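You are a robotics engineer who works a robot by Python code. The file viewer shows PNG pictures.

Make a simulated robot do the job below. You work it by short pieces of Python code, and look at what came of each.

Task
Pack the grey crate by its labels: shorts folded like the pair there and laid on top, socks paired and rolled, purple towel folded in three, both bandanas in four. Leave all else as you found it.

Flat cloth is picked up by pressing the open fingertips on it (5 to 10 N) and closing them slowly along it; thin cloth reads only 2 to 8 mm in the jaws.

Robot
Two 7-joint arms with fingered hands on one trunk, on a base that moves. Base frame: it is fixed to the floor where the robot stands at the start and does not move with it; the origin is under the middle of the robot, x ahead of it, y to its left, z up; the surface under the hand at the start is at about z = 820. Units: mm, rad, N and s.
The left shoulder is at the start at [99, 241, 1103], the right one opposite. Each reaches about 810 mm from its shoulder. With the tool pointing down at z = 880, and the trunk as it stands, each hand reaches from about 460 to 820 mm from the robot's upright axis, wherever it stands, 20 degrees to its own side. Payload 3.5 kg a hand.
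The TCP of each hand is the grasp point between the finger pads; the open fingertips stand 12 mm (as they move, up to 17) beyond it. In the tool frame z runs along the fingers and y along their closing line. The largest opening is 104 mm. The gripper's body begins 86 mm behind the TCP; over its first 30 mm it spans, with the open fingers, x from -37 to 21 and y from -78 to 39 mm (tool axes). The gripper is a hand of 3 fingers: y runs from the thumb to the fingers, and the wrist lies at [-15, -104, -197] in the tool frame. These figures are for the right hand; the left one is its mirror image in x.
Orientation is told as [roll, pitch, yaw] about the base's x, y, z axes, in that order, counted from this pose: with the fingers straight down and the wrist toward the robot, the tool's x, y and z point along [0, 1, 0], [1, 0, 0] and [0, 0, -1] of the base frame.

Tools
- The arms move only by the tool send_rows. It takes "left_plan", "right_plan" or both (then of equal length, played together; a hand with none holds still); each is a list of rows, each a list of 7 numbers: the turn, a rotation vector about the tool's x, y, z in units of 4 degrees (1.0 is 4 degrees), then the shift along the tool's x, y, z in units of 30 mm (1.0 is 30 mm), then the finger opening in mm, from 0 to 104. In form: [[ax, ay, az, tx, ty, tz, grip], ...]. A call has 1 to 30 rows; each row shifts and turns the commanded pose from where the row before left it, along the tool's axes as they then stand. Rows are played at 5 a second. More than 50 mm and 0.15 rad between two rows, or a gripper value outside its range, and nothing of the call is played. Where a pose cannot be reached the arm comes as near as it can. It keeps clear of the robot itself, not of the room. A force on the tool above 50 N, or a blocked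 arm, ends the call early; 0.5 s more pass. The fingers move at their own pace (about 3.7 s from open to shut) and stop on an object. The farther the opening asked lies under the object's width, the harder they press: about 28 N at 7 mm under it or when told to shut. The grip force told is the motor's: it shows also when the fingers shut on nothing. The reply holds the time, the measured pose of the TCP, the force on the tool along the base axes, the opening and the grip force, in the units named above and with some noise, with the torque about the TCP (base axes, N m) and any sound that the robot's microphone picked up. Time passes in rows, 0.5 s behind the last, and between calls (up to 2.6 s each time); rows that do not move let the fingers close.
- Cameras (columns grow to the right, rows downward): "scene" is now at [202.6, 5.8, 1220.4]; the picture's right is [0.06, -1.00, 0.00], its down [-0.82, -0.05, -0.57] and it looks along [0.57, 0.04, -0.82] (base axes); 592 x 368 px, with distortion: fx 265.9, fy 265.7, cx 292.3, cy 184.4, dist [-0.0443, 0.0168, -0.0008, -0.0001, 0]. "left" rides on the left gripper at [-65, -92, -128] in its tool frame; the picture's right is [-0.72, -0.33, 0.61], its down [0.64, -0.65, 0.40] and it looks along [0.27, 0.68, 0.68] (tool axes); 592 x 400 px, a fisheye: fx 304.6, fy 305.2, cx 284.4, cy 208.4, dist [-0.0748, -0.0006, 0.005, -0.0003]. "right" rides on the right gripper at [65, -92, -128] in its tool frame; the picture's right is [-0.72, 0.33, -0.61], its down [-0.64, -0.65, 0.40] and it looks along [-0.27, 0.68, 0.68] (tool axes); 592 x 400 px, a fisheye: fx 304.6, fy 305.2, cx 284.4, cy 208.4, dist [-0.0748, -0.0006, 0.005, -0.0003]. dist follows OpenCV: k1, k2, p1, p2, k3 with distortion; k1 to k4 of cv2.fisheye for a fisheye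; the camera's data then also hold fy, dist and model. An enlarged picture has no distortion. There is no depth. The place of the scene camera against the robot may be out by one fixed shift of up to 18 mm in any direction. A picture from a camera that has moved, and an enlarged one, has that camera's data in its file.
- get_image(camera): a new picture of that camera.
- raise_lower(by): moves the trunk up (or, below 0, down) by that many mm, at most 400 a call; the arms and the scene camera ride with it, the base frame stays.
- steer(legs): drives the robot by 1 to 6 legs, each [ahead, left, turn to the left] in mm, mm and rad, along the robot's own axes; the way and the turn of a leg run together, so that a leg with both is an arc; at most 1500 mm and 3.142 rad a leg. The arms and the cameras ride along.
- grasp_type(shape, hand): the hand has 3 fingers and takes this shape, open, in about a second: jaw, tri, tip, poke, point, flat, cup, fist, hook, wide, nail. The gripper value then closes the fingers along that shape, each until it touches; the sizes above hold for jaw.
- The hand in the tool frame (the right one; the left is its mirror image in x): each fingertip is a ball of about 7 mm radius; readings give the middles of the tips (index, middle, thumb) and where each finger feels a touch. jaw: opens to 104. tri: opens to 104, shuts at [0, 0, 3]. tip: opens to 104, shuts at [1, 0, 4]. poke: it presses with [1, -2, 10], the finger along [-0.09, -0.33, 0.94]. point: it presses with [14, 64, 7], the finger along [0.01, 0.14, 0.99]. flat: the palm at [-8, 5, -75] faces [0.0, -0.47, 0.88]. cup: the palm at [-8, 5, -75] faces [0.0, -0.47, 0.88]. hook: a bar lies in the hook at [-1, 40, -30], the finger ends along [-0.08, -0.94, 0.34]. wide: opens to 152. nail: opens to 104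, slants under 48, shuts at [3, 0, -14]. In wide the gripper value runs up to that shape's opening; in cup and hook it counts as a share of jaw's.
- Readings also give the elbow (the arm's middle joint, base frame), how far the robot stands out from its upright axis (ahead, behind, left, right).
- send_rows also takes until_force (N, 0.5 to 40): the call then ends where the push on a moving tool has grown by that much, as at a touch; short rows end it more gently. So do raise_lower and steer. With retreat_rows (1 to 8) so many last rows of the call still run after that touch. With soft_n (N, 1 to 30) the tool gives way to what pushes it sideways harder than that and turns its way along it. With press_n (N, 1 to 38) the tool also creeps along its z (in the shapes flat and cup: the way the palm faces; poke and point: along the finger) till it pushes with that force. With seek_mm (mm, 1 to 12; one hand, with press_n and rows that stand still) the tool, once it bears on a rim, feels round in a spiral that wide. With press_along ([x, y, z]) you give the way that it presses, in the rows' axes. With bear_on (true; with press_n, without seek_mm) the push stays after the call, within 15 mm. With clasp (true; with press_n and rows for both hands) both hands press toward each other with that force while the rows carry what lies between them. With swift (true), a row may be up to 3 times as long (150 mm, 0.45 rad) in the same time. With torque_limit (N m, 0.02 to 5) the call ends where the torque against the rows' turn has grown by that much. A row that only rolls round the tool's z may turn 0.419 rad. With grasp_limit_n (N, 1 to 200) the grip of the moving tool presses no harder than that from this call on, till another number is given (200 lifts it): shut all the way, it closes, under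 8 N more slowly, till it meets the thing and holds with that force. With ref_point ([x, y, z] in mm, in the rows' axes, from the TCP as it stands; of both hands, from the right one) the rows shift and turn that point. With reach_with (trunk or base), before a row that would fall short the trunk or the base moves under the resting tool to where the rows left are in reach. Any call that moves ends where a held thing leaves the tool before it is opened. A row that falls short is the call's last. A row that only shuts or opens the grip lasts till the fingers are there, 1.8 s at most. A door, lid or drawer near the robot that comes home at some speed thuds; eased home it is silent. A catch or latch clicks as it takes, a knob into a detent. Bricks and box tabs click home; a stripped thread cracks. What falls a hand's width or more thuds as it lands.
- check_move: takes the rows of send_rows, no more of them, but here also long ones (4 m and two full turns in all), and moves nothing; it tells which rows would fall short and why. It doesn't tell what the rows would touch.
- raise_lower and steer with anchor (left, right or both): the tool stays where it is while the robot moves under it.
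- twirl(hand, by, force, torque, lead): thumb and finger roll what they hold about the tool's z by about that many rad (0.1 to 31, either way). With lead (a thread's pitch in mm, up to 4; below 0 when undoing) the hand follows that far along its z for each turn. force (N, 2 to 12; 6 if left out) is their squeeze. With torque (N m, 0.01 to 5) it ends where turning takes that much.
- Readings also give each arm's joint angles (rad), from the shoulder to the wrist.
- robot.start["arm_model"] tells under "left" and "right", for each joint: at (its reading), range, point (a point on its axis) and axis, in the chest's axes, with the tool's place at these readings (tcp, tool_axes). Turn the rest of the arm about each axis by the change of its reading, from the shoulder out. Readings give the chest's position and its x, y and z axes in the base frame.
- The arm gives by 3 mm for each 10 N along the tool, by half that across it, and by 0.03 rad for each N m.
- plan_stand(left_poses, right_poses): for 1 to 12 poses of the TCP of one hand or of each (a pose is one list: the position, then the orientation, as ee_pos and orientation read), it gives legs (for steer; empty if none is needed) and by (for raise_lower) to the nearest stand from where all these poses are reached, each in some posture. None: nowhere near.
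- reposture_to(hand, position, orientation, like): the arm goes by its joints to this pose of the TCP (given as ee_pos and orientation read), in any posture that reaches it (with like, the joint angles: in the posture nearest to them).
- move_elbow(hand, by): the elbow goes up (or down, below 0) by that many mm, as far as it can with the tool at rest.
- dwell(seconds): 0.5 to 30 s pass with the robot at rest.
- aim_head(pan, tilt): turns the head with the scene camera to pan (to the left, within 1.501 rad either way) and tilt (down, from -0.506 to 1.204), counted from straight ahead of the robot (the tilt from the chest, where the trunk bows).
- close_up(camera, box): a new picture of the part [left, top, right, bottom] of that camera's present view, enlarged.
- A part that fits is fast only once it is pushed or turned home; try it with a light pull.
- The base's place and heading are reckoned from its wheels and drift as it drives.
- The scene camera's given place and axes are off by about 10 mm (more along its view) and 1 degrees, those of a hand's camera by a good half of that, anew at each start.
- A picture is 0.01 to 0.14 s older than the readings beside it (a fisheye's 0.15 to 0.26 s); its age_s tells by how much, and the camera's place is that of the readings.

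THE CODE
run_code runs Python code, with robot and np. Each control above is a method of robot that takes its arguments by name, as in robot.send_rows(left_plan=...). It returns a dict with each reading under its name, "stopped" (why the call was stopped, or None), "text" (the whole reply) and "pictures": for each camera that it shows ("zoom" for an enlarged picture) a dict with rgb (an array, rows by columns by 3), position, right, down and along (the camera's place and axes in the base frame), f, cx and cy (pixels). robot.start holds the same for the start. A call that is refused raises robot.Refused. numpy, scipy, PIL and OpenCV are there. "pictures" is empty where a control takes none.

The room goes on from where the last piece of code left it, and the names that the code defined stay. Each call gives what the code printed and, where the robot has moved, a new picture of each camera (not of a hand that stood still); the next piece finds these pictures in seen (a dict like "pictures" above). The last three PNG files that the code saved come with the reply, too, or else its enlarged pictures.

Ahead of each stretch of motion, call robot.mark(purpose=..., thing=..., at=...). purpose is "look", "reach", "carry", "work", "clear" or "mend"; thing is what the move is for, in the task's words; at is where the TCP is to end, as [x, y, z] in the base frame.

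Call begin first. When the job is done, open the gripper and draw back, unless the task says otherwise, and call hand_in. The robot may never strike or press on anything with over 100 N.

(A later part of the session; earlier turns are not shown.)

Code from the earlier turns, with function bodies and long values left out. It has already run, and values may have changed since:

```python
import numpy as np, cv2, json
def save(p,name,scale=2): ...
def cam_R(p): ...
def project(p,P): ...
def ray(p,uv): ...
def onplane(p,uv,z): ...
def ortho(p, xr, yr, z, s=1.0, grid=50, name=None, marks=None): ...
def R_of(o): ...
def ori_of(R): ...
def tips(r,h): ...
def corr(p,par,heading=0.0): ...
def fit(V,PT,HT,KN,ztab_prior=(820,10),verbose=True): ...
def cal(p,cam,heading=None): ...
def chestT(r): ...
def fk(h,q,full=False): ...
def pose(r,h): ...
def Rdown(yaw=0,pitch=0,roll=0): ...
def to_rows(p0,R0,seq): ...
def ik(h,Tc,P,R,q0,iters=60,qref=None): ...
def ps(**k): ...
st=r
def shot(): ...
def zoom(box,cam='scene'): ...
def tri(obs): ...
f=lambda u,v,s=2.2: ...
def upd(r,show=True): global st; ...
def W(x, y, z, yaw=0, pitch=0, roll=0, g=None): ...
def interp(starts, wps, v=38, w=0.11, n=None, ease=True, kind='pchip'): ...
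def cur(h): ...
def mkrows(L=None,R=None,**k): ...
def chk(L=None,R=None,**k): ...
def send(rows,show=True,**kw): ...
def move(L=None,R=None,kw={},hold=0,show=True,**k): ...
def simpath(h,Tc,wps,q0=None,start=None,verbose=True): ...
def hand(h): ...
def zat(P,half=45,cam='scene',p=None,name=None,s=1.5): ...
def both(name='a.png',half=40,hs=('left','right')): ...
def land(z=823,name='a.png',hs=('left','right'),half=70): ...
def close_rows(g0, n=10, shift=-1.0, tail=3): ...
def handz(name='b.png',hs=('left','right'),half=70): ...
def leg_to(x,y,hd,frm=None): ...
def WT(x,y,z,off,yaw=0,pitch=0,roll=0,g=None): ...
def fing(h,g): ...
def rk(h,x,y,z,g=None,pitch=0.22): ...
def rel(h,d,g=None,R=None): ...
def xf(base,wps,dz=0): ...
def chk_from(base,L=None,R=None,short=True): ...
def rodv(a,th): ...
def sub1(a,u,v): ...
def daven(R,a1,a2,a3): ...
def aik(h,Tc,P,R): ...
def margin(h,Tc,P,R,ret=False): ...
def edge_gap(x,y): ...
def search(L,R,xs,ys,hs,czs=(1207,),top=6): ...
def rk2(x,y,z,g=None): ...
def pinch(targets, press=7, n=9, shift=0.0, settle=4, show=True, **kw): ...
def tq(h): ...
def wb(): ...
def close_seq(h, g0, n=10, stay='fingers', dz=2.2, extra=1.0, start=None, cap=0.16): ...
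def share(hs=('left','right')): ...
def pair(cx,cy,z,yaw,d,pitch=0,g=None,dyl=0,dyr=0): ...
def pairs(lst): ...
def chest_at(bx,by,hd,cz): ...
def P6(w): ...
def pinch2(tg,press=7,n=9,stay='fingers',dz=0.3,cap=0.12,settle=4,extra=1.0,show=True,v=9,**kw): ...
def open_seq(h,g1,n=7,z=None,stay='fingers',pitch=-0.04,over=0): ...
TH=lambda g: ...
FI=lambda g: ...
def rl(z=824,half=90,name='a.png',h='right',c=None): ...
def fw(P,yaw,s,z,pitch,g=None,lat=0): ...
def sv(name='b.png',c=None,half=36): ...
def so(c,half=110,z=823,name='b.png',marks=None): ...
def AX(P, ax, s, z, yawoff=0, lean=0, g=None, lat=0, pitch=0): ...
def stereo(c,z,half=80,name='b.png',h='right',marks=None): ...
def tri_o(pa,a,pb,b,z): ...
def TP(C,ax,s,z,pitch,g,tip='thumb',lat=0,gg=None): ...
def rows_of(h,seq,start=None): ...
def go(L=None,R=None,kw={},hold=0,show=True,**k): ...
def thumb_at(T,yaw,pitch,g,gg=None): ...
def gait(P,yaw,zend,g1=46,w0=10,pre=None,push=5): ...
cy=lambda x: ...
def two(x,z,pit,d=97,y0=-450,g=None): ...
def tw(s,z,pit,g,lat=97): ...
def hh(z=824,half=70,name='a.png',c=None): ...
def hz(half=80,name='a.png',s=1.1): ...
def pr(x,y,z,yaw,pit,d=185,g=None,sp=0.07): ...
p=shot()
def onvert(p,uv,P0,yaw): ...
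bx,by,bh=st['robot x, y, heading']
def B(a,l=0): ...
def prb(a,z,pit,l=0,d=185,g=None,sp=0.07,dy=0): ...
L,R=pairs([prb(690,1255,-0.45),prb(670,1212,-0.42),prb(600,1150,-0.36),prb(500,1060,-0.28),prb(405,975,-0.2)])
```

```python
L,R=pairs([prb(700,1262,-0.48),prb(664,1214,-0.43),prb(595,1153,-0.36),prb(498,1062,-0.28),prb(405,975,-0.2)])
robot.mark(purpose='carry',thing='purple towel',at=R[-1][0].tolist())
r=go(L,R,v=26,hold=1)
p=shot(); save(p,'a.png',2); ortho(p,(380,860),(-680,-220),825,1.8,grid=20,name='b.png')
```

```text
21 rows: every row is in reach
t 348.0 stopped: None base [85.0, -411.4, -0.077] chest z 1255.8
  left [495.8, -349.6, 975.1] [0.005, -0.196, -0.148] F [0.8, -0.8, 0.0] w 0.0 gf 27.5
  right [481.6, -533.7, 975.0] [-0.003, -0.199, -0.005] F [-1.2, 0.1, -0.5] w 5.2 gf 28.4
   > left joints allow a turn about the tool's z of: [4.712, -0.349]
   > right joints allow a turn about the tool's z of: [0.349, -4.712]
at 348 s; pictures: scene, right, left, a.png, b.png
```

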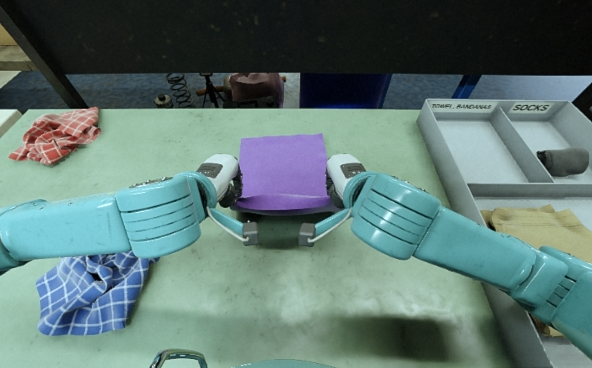

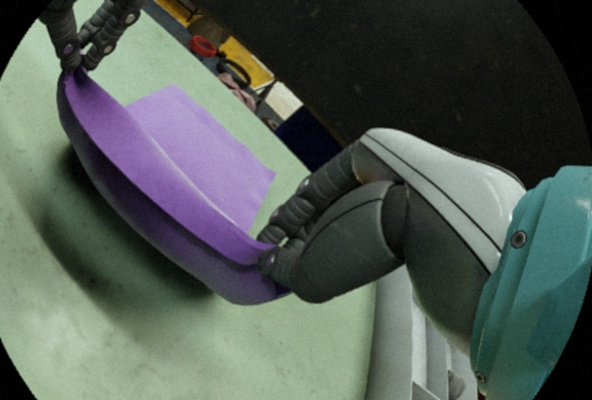

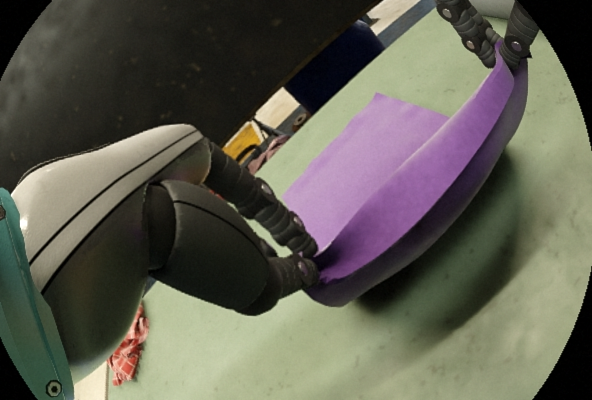

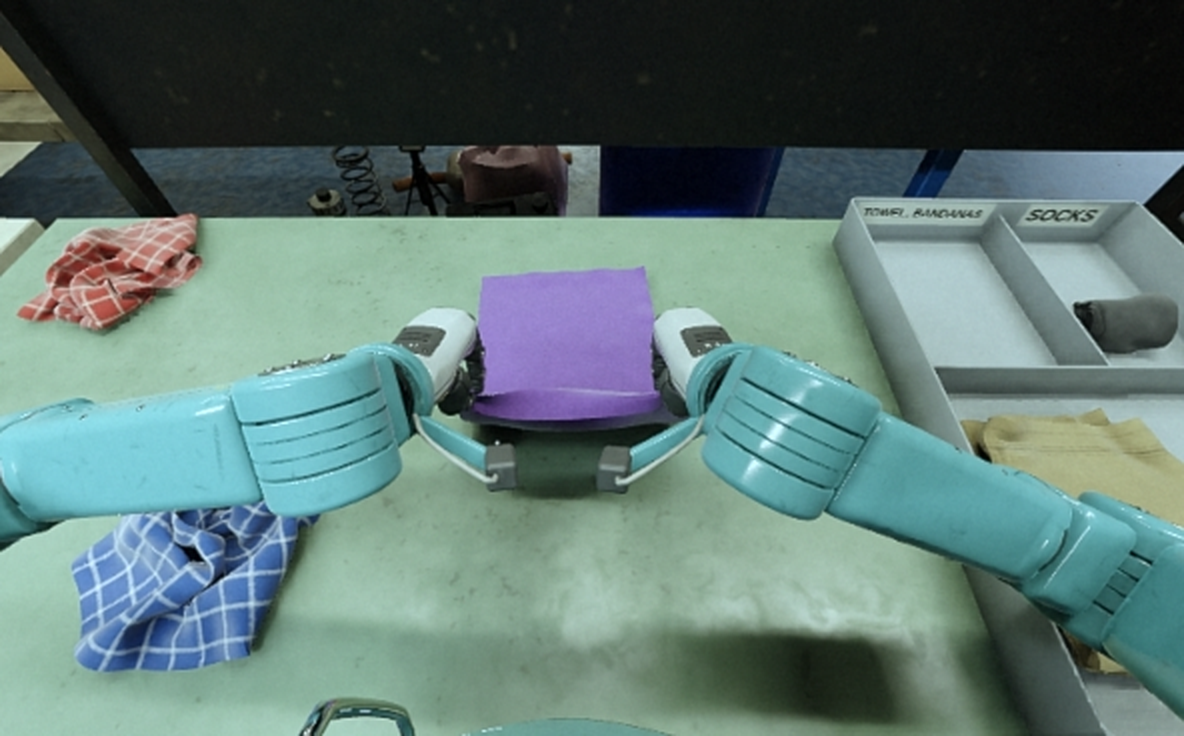

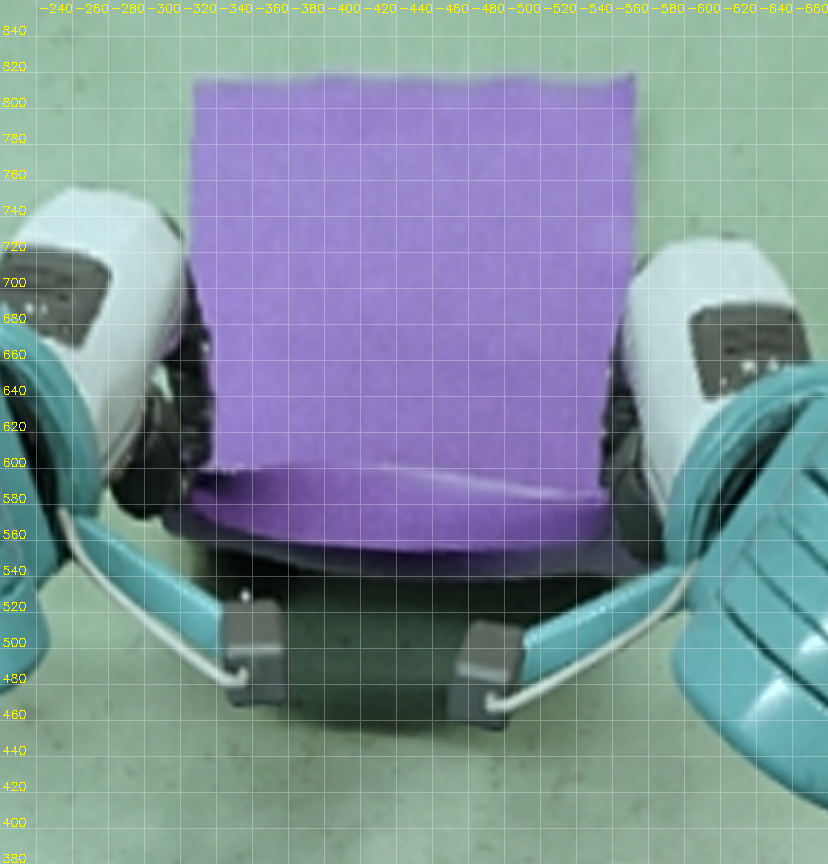

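```python
hz(70,'a.png',1.1)
hl=hand('left'); hr=hand('right')
a=zat(st['right_ee_pos'],50,cam='left')['rgb']; b=zat(st['left_ee_pos'],50,cam='right')['rgb']
save((255*(np.hstack([b,a])/255.)**0.7).astype(np.uint8),'b.png',1.1)
z=zat([490,-442,960],50); save((255*(z['rgb']/255.)**0.7).astype(np.uint8),'c.png',1.5)
```

```text
at 348 s; pictures: a.png, b.png, c.png
```

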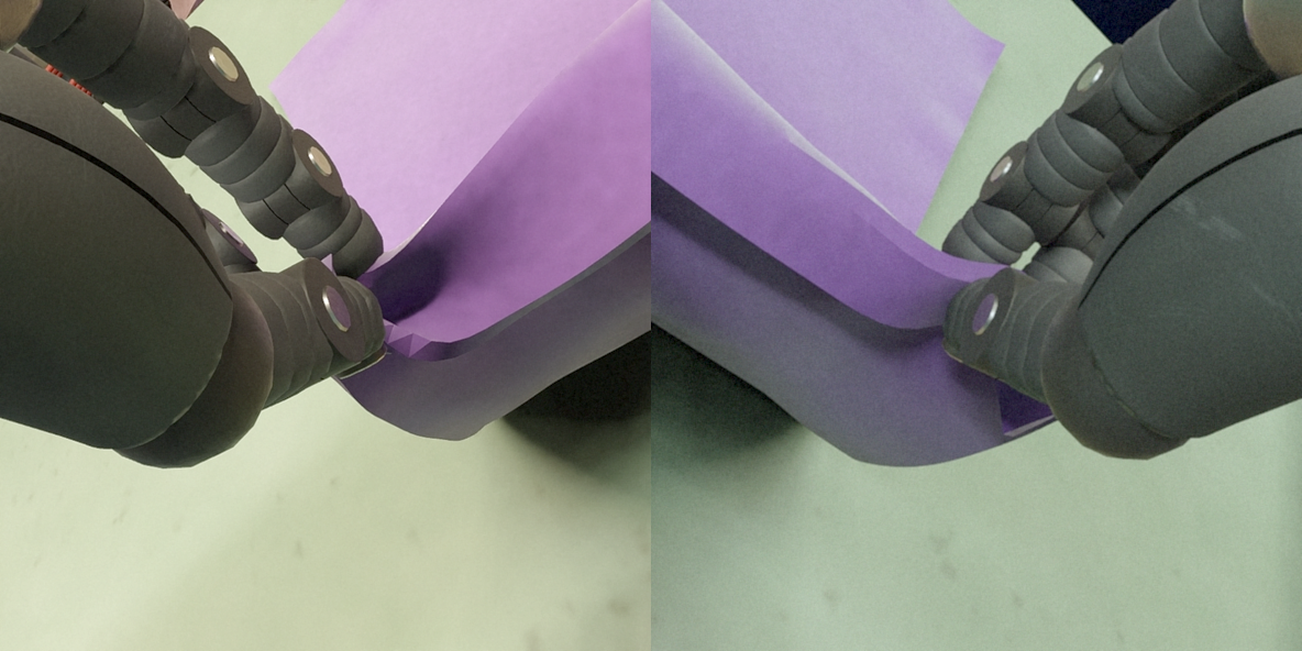

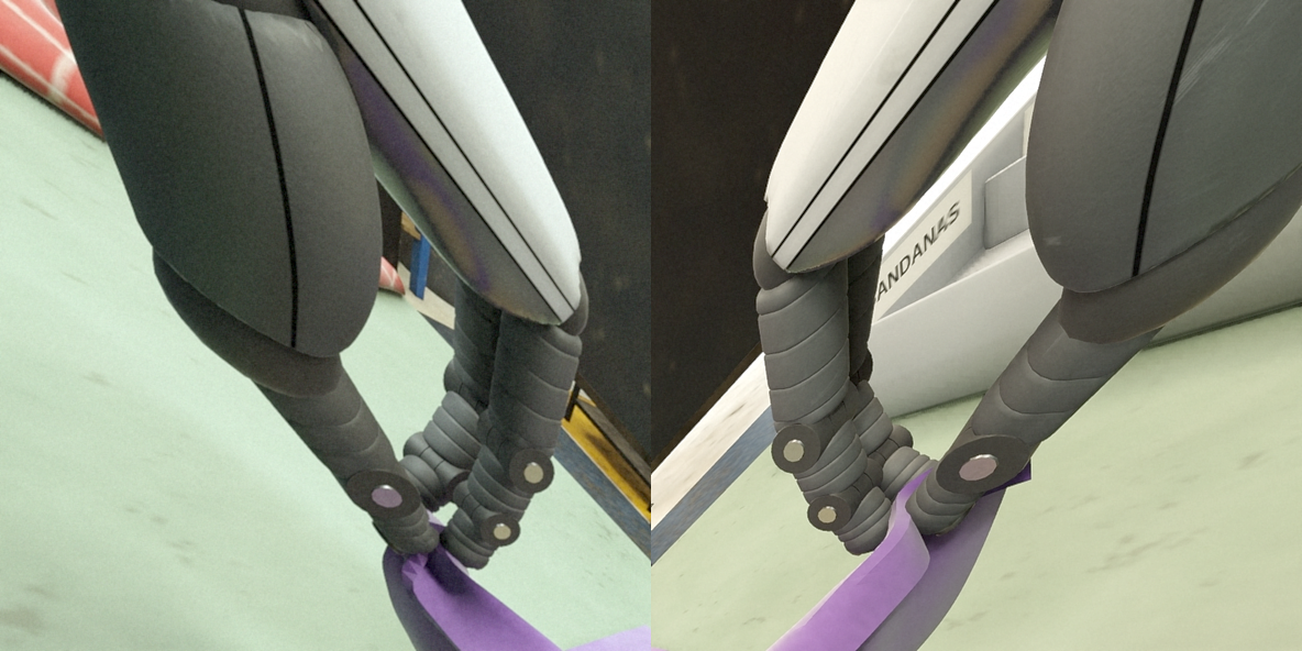

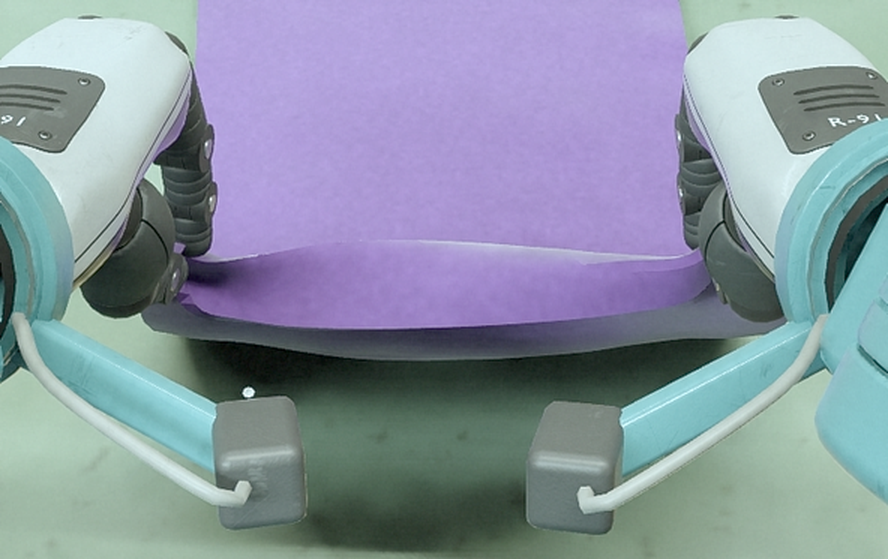

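```python
def pl(x,y,z,lyaw,hyaw,pit,d=185,g=None,sp=0.07):
    return pair(x,y,z,lyaw,d,pit,g,hyaw-lyaw-sp,hyaw-lyaw+sp)
L,R=pairs([pl(440,-443,960,-0.077,-0.05,0.05),pl(402,-443,948,-0.07,-0.02,0.25),pl(440,-443,942,-0.01,0,0.3),pl(495,-443,918,0.05,0,0.36),pl(532,-443,880,0.08,0,0.42)])
robot.mark(purpose='work',thing='purple towel',at=[560,-535,845])
r=go(L,R,v=22,hold=1)
p=shot(); save(p,'a.png',2); z=zat([600,-445,840],62); ortho(z,(400,800),(-640,-260),826,2.2,grid=20,name='b.png',marks=np.vstack([tips(st,'left'),tips(st,'right')]))
```

```text
13 rows: every row is in reach
t 351.3 stopped: None base [85.0, -411.4, -0.077] chest z 1257.0
  left [524.5, -351.3, 879.8] [-0.005, 0.421, -0.075] F [-0.4, -0.2, -0.1] w 0.0 gf 28.1
  right [539.1, -534.6, 880.1] [0.003, 0.419, 0.07] F [2.1, -1.1, 0.3] w 5.2 gf 28.4
   > left joints allow a turn about the tool's z of: [2.094, -1.92]
   > right joints allow a turn about the tool's z of: [1.745, -1.745]
at 351 s; pictures: scene, right, left, a.png, b.png
```

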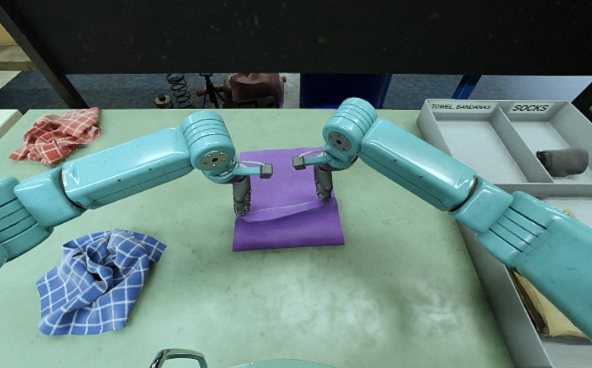

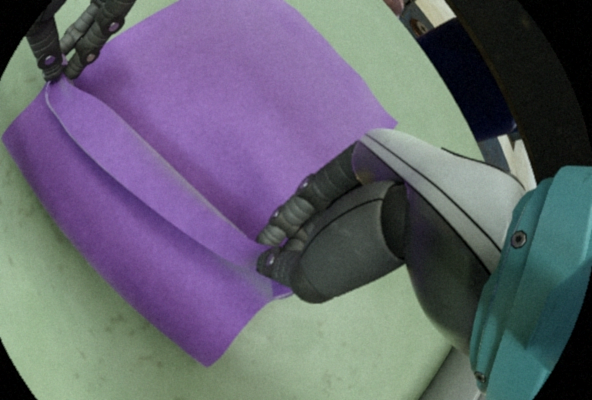

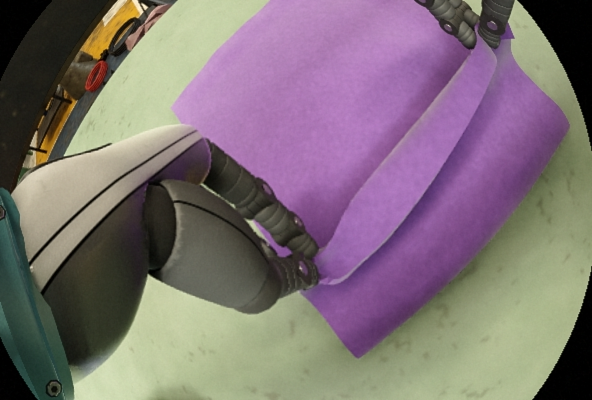

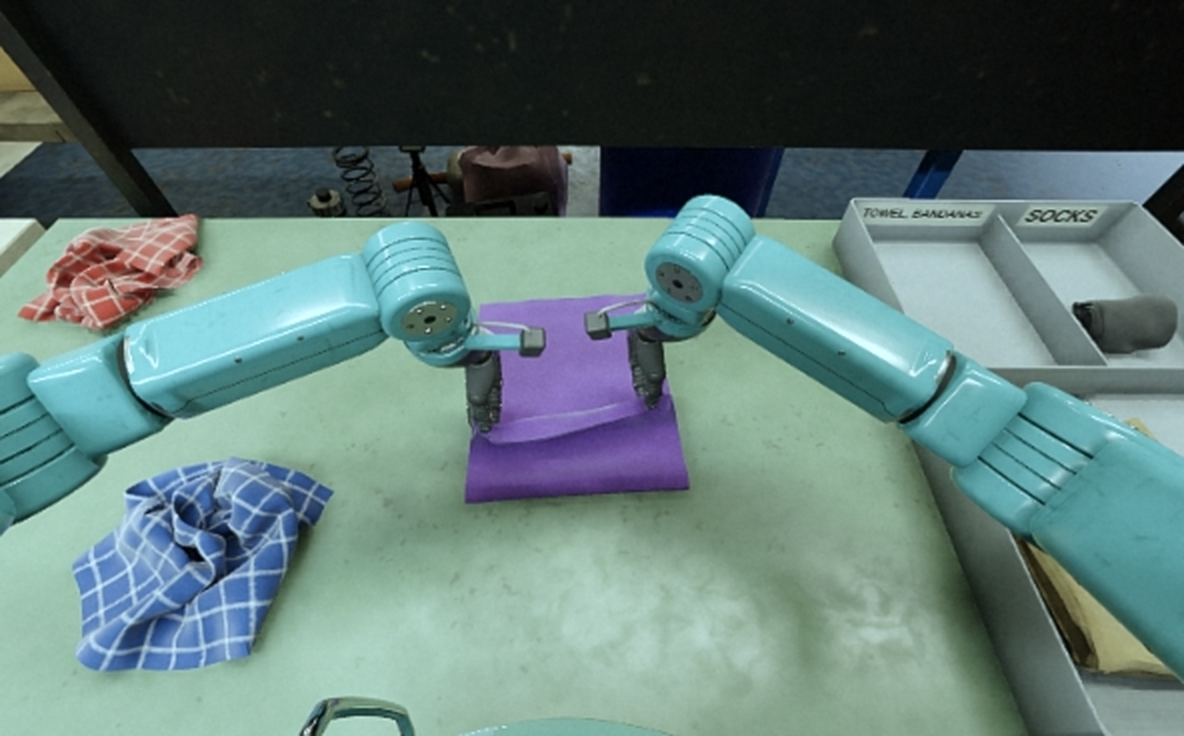

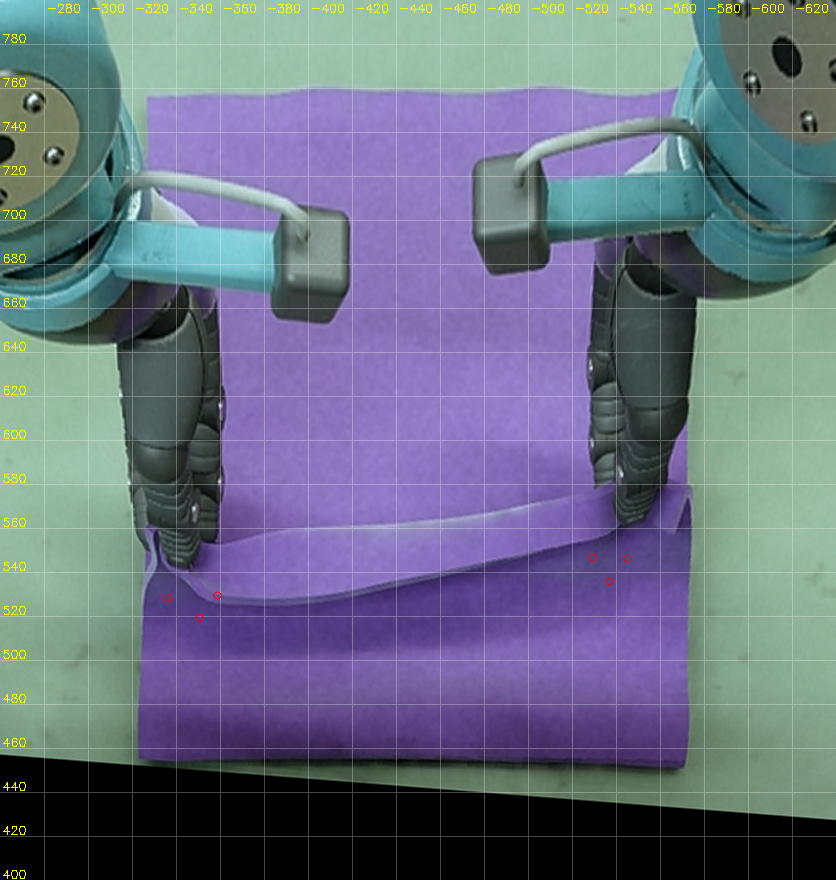

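```python
def lay_release(h,P,yaw,pit0,zt,g1=36,sweep=26,zs=841,zup=885,w0=4,pre=()):
    # lay at P, open with the thumb staying, then stroke forward with the thumb and rise
    u=np.array([np.cos(yaw),np.sin(yaw),0]); seq=list(pre)+[W(P[0],P[1],zt,yaw,pit0,g=0)]
    T=seq[-1][0]+seq[-1][1]@np.array([0,-(w0/2+8),2.5])
    for a in np.linspace(0,1,7)[1:]:
        Tt=T+u*4*a; Tt[2]=T[2]*(1-a)+zs*a
        seq.append(thumb_at(Tt,yaw,np.interp(a,[0,0.5,1],[pit0,0.1,-0.08]),g1*a))
    for s,z in((4+sweep*0.4,zs),(4+sweep*0.8,zs+2),(4+sweep*1.1,zs+12),(4+sweep*1.3,zs+28),(4+sweep*1.4,zup)):
        Tt=T+u*s; Tt[2]=z; seq.append(thumb_at(Tt,yaw,-0.08,g1))
    return seq
sl=lay_release('left',(556,-352),-0.07,0.42,845,pre=[W(537,-351.5,868,-0.07,0.42,g=0),W(549,-352,854,-0.07,0.42,g=0)])
sr=lay_release('right',(571,-535),0.07,0.42,845,pre=[W(552,-535,868,0.07,0.42,g=0),W(564,-535,854,0.07,0.42,g=0)])
rows={'left_plan':rows_of('left',sl),'right_plan':rows_of('right',sr)}
t=robot.check_move(**rows)['text']; print(t.split('\n')[0]); assert 'every' in t
robot.mark(purpose='work',thing='purple towel',at=sr[-1][0].tolist())
r=send(rows)
p=shot(); z=zat([600,-445,840],66); ortho(z,(420,800),(-640,-260),828,2.2,grid=20,name='b.png',marks=np.vstack([tips(st,'left'),tips(st,'right')])); save(z,'a.png',1.5)
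```

```text
every row is in reach
t 354.6 stopped: None base [85.0, -411.4, -0.077] chest z 1256.1
  left [612.0, -356.2, 890.1] [-0.002, -0.08, -0.065] F [-0.1, 0.0, -0.4] w 37.8 gf 0.0
  right [627.4, -531.2, 889.2] [0.0, -0.084, 0.068] F [-1.0, -0.3, -0.8] w 34.6 gf 0.0
   > left joints allow a turn about the tool's z of: [2.618, -2.269]
   > right joints allow a turn about the tool's z of: [1.92, -1.92]
at 355 s; pictures: scene, right, left, b.png, a.png
```

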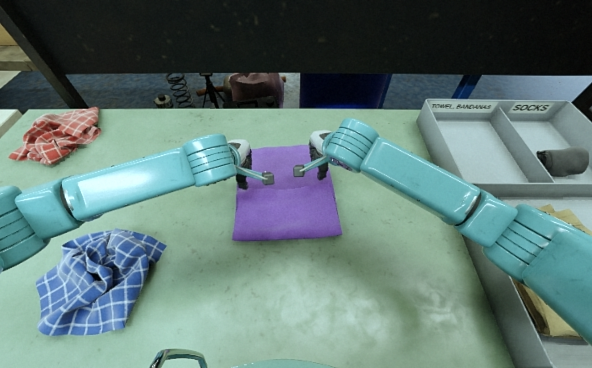

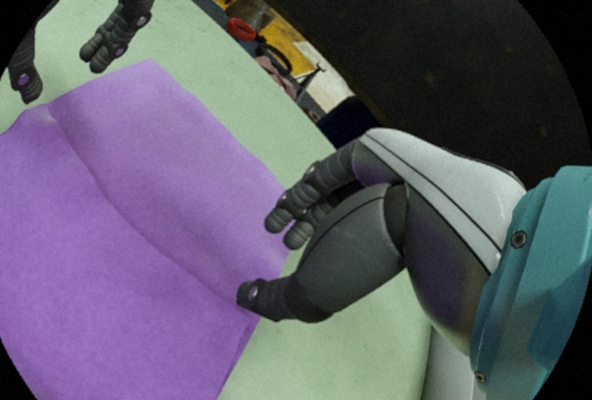

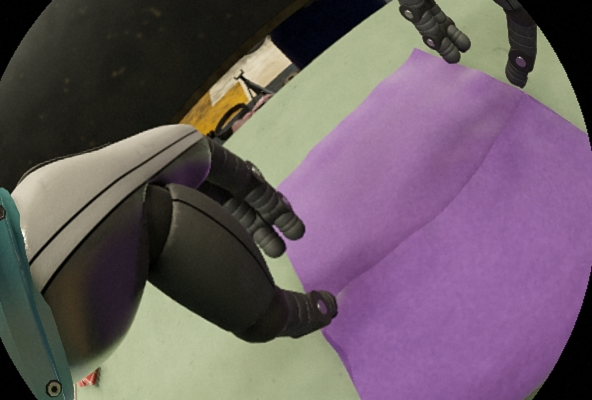

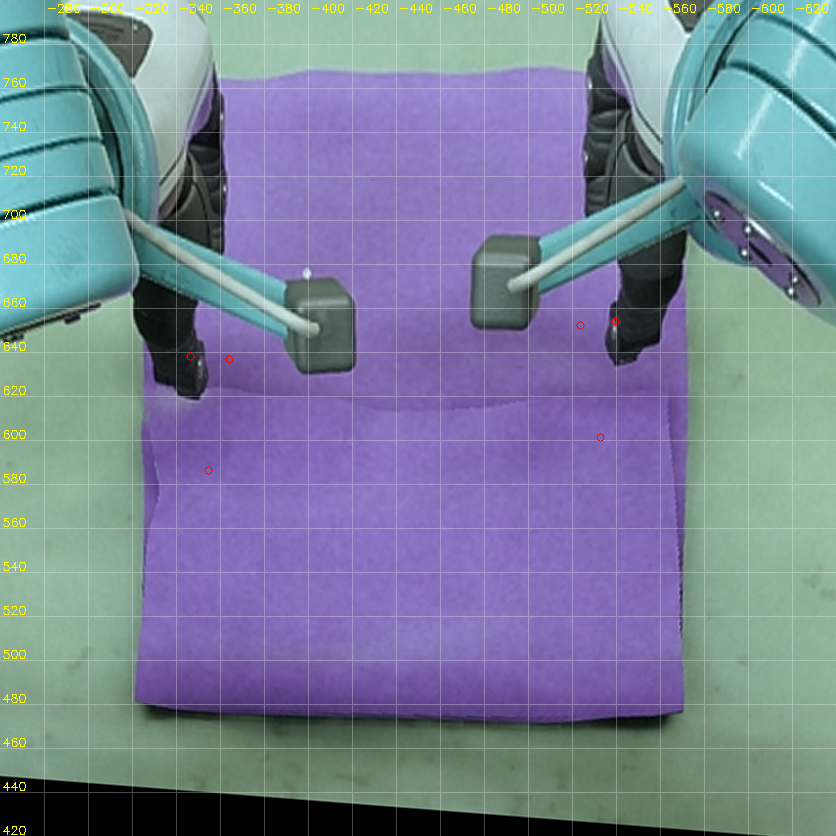

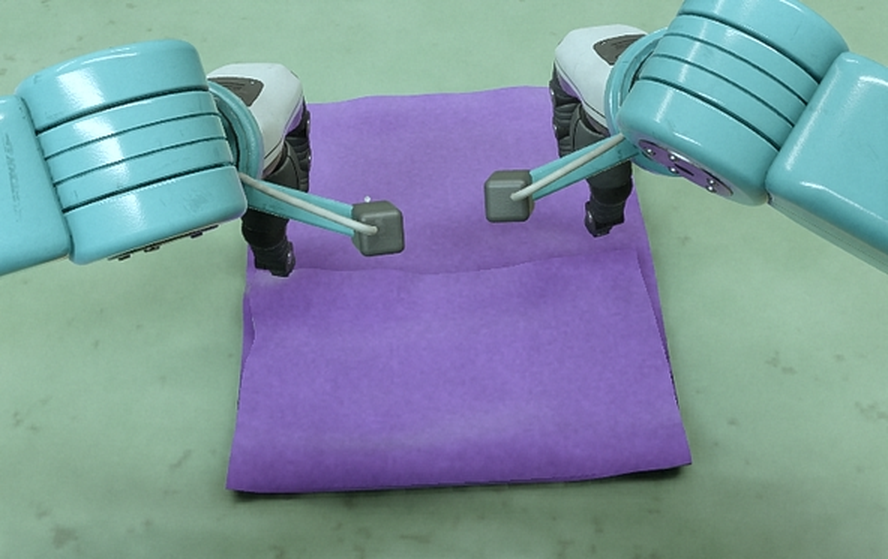

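```python
def fe(xl,xr,z,pit,g,yl=-352,yr=-546,tip='fing'):
    return TP((xl,yl),-0.05,0,z,pit,g,tip=tip),TP((xr,yr),0.05,0,z,pit,g,tip=tip)
hl=hand('left'); hr=hand('right')
a=ortho(hl,(560,820),(-620,-280),825,1.9,grid=20,name='a.png'); b=ortho(hr,(560,820),(-620,-280),825,1.9,grid=20,name='a.png'); save(np.hstack([a,b]),'a.png',1)
L,R=pairs([fe(740,745,885,-0.05,44),fe(762,767,848,-0.03,44),fe(762,767,828,-0.03,44)])
t=chk(L,R)
```

```text
6 rows: every row is in reach
at 355 s; pictures: scene, a.png
```

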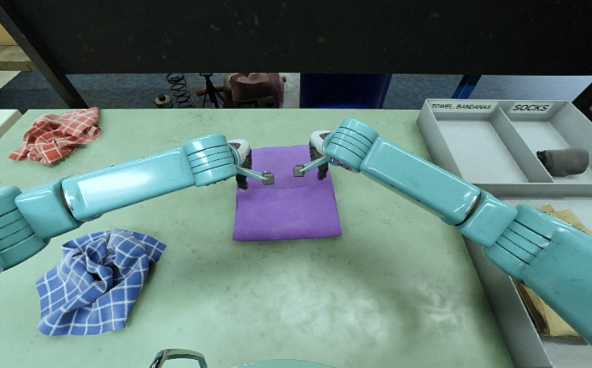

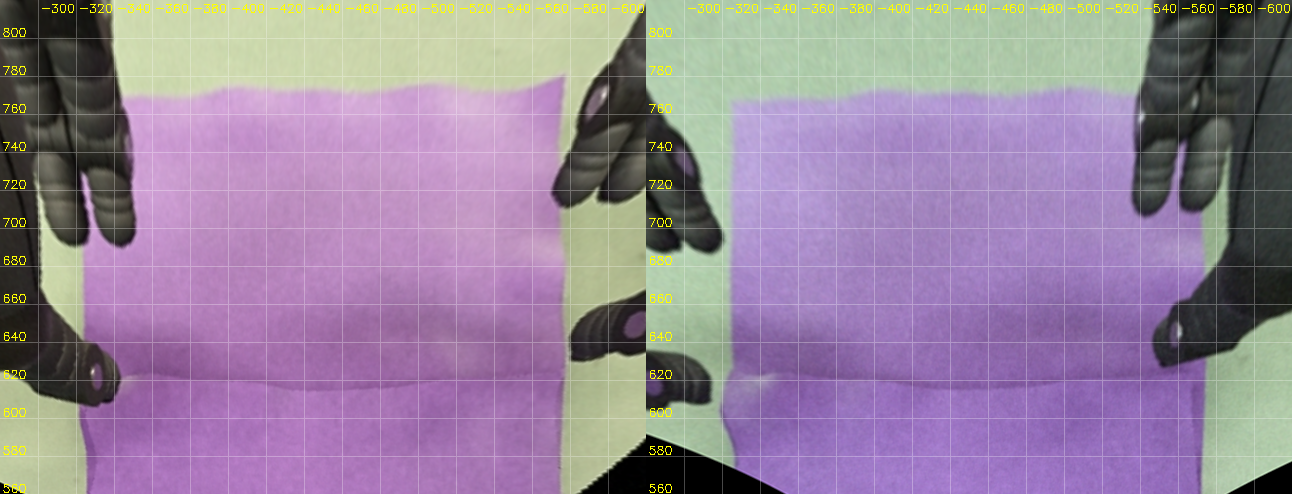

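```python
L,R=pairs([fe(742,747,878,-0.05,44,-351,-546),fe(763,768,845,-0.03,44,-351,-546)])
robot.mark(purpose='reach',thing='purple towel',at=R[-1][0].tolist())
r=go(L,R,v=30,show=False)
Lq,Rq=fe(763,768,832,-0.03,44,-351,-546)
r=pinch2({'left':Lq,'right':Rq},press=7,n=9,stay='mid',dz=0.0,cap=0.12,settle=3)
hz(70)
```

```text
6 rows: every row is in reach
t 360.4 stopped: None base [85.0, -411.4, -0.077] chest z 1257.0
  left [733.8, -349.0, 832.8] [-0.002, -0.075, -0.056] F [0.3, -1.3, 7.5] w 4.5 gf 28.0
  right [739.7, -543.8, 832.1] [0.002, -0.077, 0.056] F [0.2, -0.7, 7.3] w 10.8 gf 27.9
   > left joints allow a turn about the tool's z of: [0.524, -0.698]
   > right joints allow a turn about the tool's z of: [0.524, -0.349]
at 361 s; pictures: scene, right, left, a.png
```

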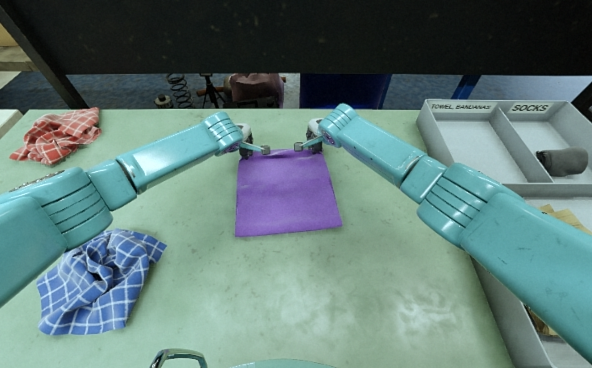

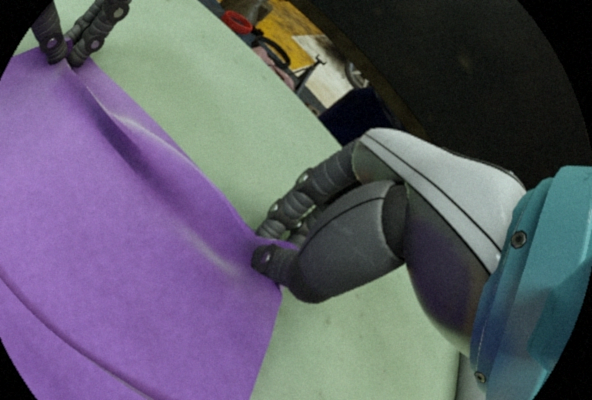

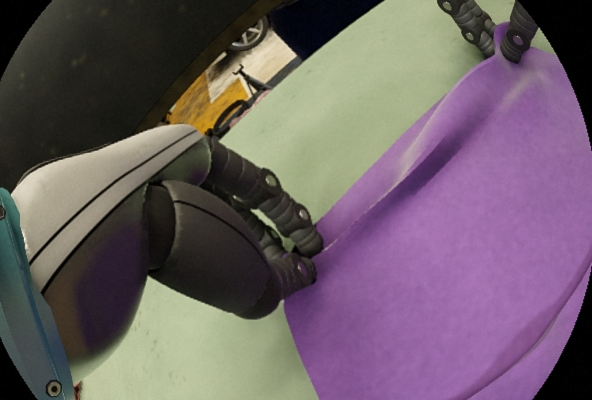

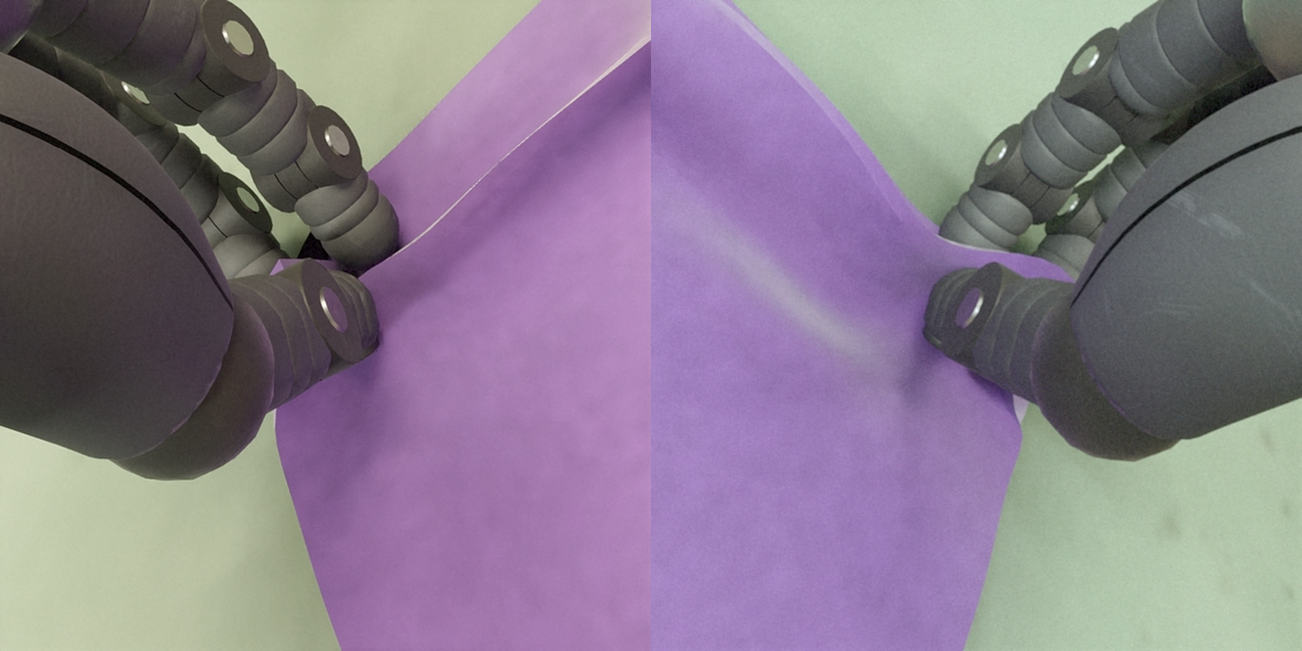

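```python
z=zat([620,-445,840],66); ortho(z,(440,820),(-640,-260),828,2.2,grid=20,name='b.png',marks=np.vstack([tips(st,'left'),tips(st,'right')]))
hl=hand('left'); hr=hand('right')
a=ortho(hl,(600,820),(-620,-280),826,1.9,grid=20,name='a.png'); b=ortho(hr,(600,820),(-620,-280),826,1.9,grid=20,name='a.png'); save(np.hstack([a,b]),'a.png',1)
```

```text
at 361 s; pictures: b.png, a.png
```

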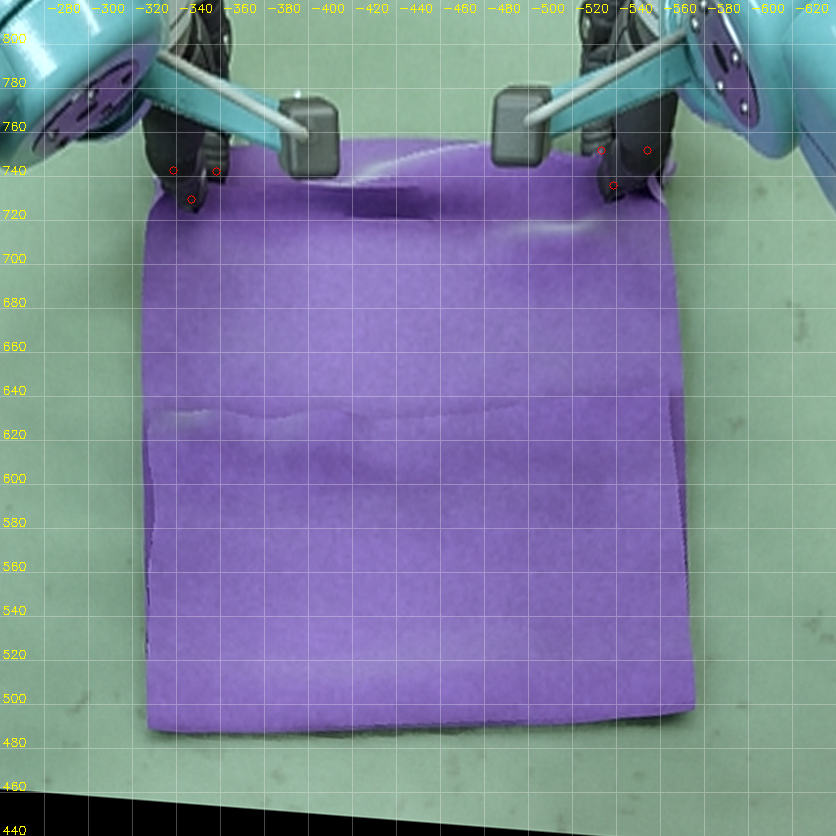

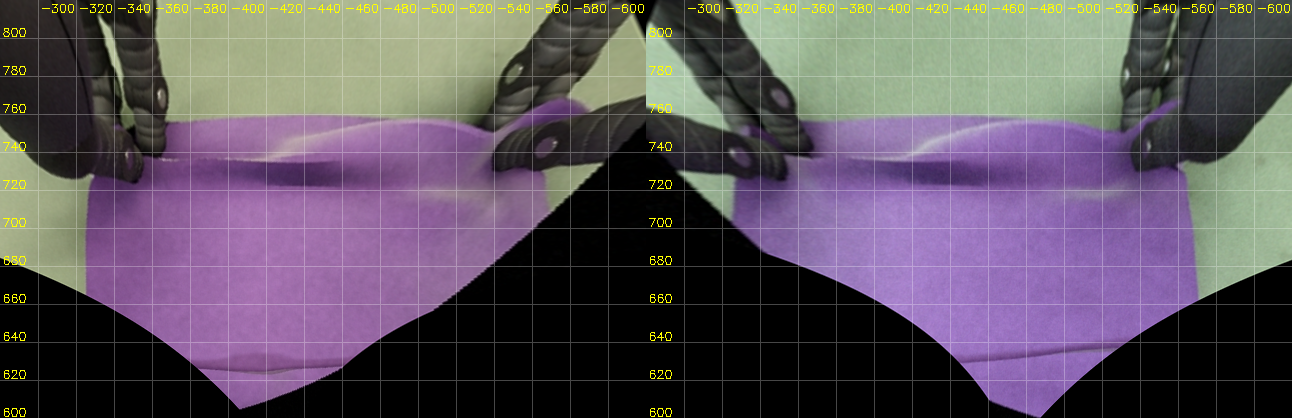

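```python
def LR(xl,xr,z,pit,yl,yr,g=None,sp=0.055,yaw=0): return W(xl,yl,z,yaw-sp,pit,g=g),W(xr,yr,z,yaw+sp,pit,g=g)
L,R=pairs([LR(726,733,868,-0.12,-349.5,-543),LR(690,699,914,-0.2,-350,-543.5),LR(638,649,930,-0.3,-351,-544.5),LR(588,601,908,-0.38,-351.5,-545),LR(562,576,876,-0.42,-352,-545.5)])
robot.mark(purpose='work',thing='purple towel',at=[561,-546,852])
r=go(L,R,v=22,hold=1)
z=zat([600,-445,840],66); save(z,'a.png',1.5)
hl=hand('left'); hr=hand('right')
a=ortho(hl,(460,700),(-620,-280),835,1.9,grid=20,name='b.png'); b=ortho(hr,(460,700),(-620,-280),835,1.9,grid=20,name='b.png'); save(np.hstack([a,b]),'b.png',1)
```

```text
13 rows: every row is in reach
t 363.6 stopped: None base [85.0, -411.4, -0.077] chest z 1256.8
  left [562.0, -350.4, 871.9] [0.004, -0.414, -0.054] F [0.4, -0.7, 0.1] w 1.0 gf 27.8
  right [575.2, -544.6, 872.1] [-0.005, -0.412, 0.054] F [-2.5, 0.1, -0.2] w 7.3 gf 27.5
   > left joints allow a turn about the tool's z of: [1.745, -1.571]
   > right joints allow a turn about the tool's z of: [1.571, -1.571]
at 364 s; pictures: scene, right, left, a.png, b.png
```

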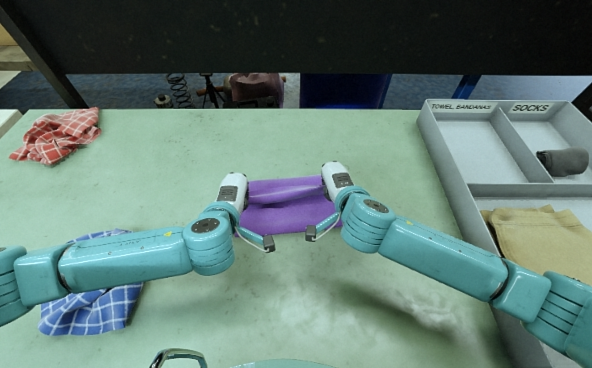

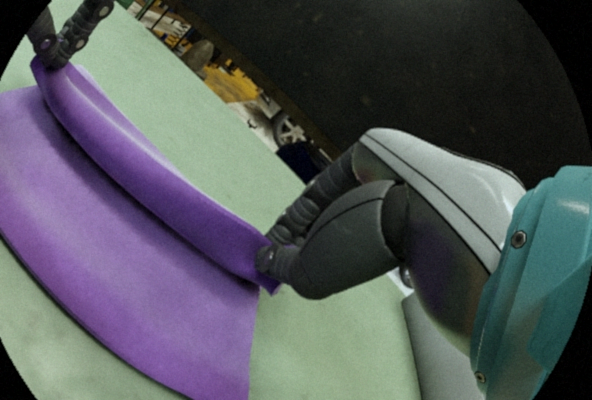

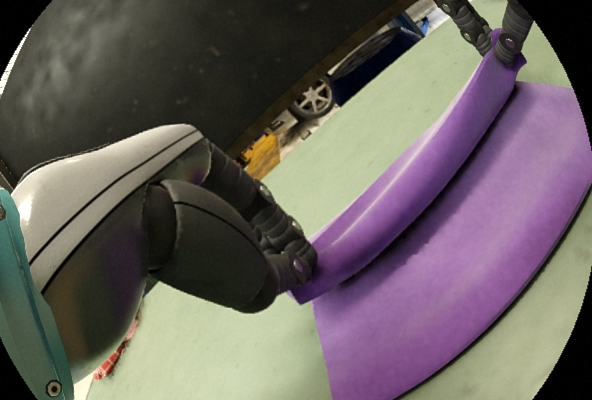

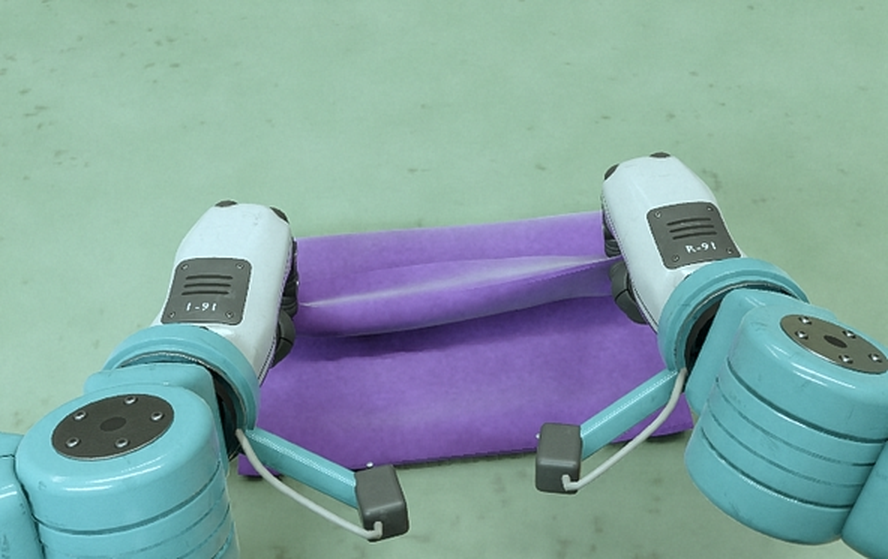

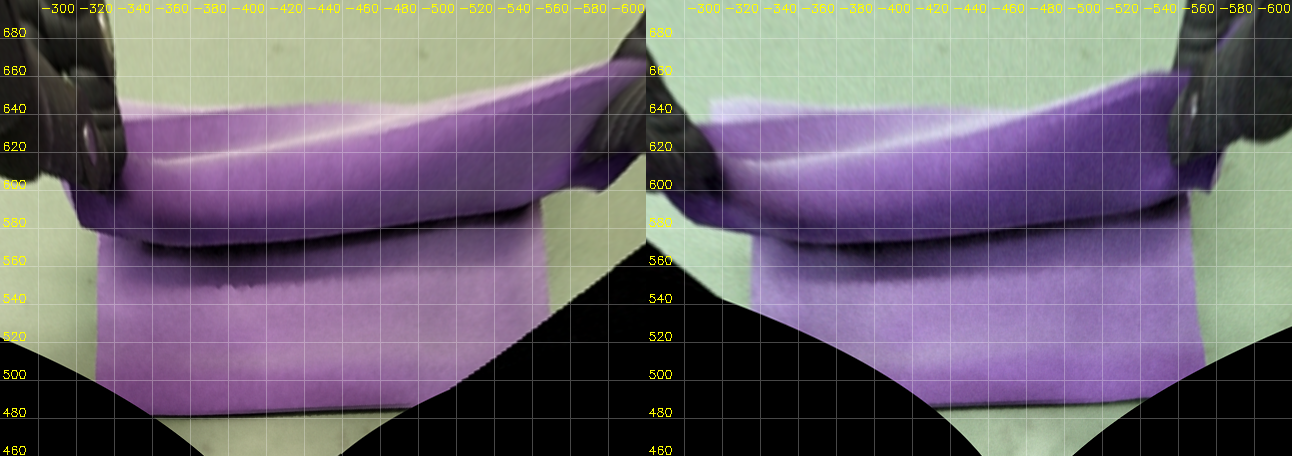

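```python
def fing_at(F,yaw,pitch,g,gg=None):
    return WT(F[0],F[1],F[2],[0,max(g,6)/2+7,4],yaw=yaw,pitch=pitch,g=g if gg is None else gg)
def lay_release_back(P,yaw,pit0,zt,g1=36,sweep=34,zs=846,zup=890,w0=4,pre=(),pit1=0.22):
    # lay at P, open with the fingers staying, then stroke back (toward the thumb side) with the fingers and rise
    u=-np.array([np.cos(yaw),np.sin(yaw),0]); seq=list(pre)+[W(P[0],P[1],zt,yaw,pit0,g=0)]
    F=seq[-1][0]+seq[-1][1]@np.array([0,w0/2+7,4])
    for a in np.linspace(0,1,7)[1:]:
        Ft=F+u*4*a; Ft[2]=F[2]*(1-a)+zs*a
        seq.append(fing_at(Ft,yaw,np.interp(a,[0,0.5,1],[pit0,0.0,pit1]),g1*a))
    for s,z in((4+sweep*0.3,zs),(4+sweep*0.6,zs+1),(4+sweep*0.9,zs+4),(4+sweep*1.15,zs+14),(4+sweep*1.3,zs+28),(4+sweep*1.4,zup)):
        Ft=F+u*s; Ft[2]=z; seq.append(fing_at(Ft,yaw,pit1,g1))
    return seq
sl=lay_release_back((545,-352),-0.03,-0.42,850,pre=[W(553,-351.5,862,-0.04,-0.42,g=0)])
sr=lay_release_back((559,-546),0.06,-0.42,850,pre=[W(567,-545.5,862,0.06,-0.42,g=0)],w0=7)
rows={'left_plan':rows_of('left',sl),'right_plan':rows_of('right',sr)}
t=robot.check_move(**rows)['text']; print(t.split('\n')[0]); assert 'every' in t
robot.mark(purpose='work',thing='purple towel',at=sr[-1][0].tolist())
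r=send(rows)
z=zat([580,-445,840],66); ortho(z,(420,720),(-640,-260),834,2.2,grid=20,name='b.png',marks=np.vstack([tips(st,'left'),tips(st,'right')])); save(z,'a.png',1.5)
```

```text
every row is in reach
t 367.0 stopped: None base [85.0, -411.4, -0.077] chest z 1256.4
  left [479.6, -350.1, 899.3] [-0.007, 0.216, -0.031] F [0.0, -0.7, -0.8] w 35.7 gf 0.0
  right [495.4, -550.3, 899.4] [0.0, 0.218, 0.054] F [1.3, -0.8, 0.3] w 37.1 gf 0.0
   > left joints allow a turn about the tool's z of: [4.014, -1.571]
   > right joints allow a turn about the tool's z of: [2.094, -3.665]
at 367 s; pictures: scene, right, left, b.png, a.png
```

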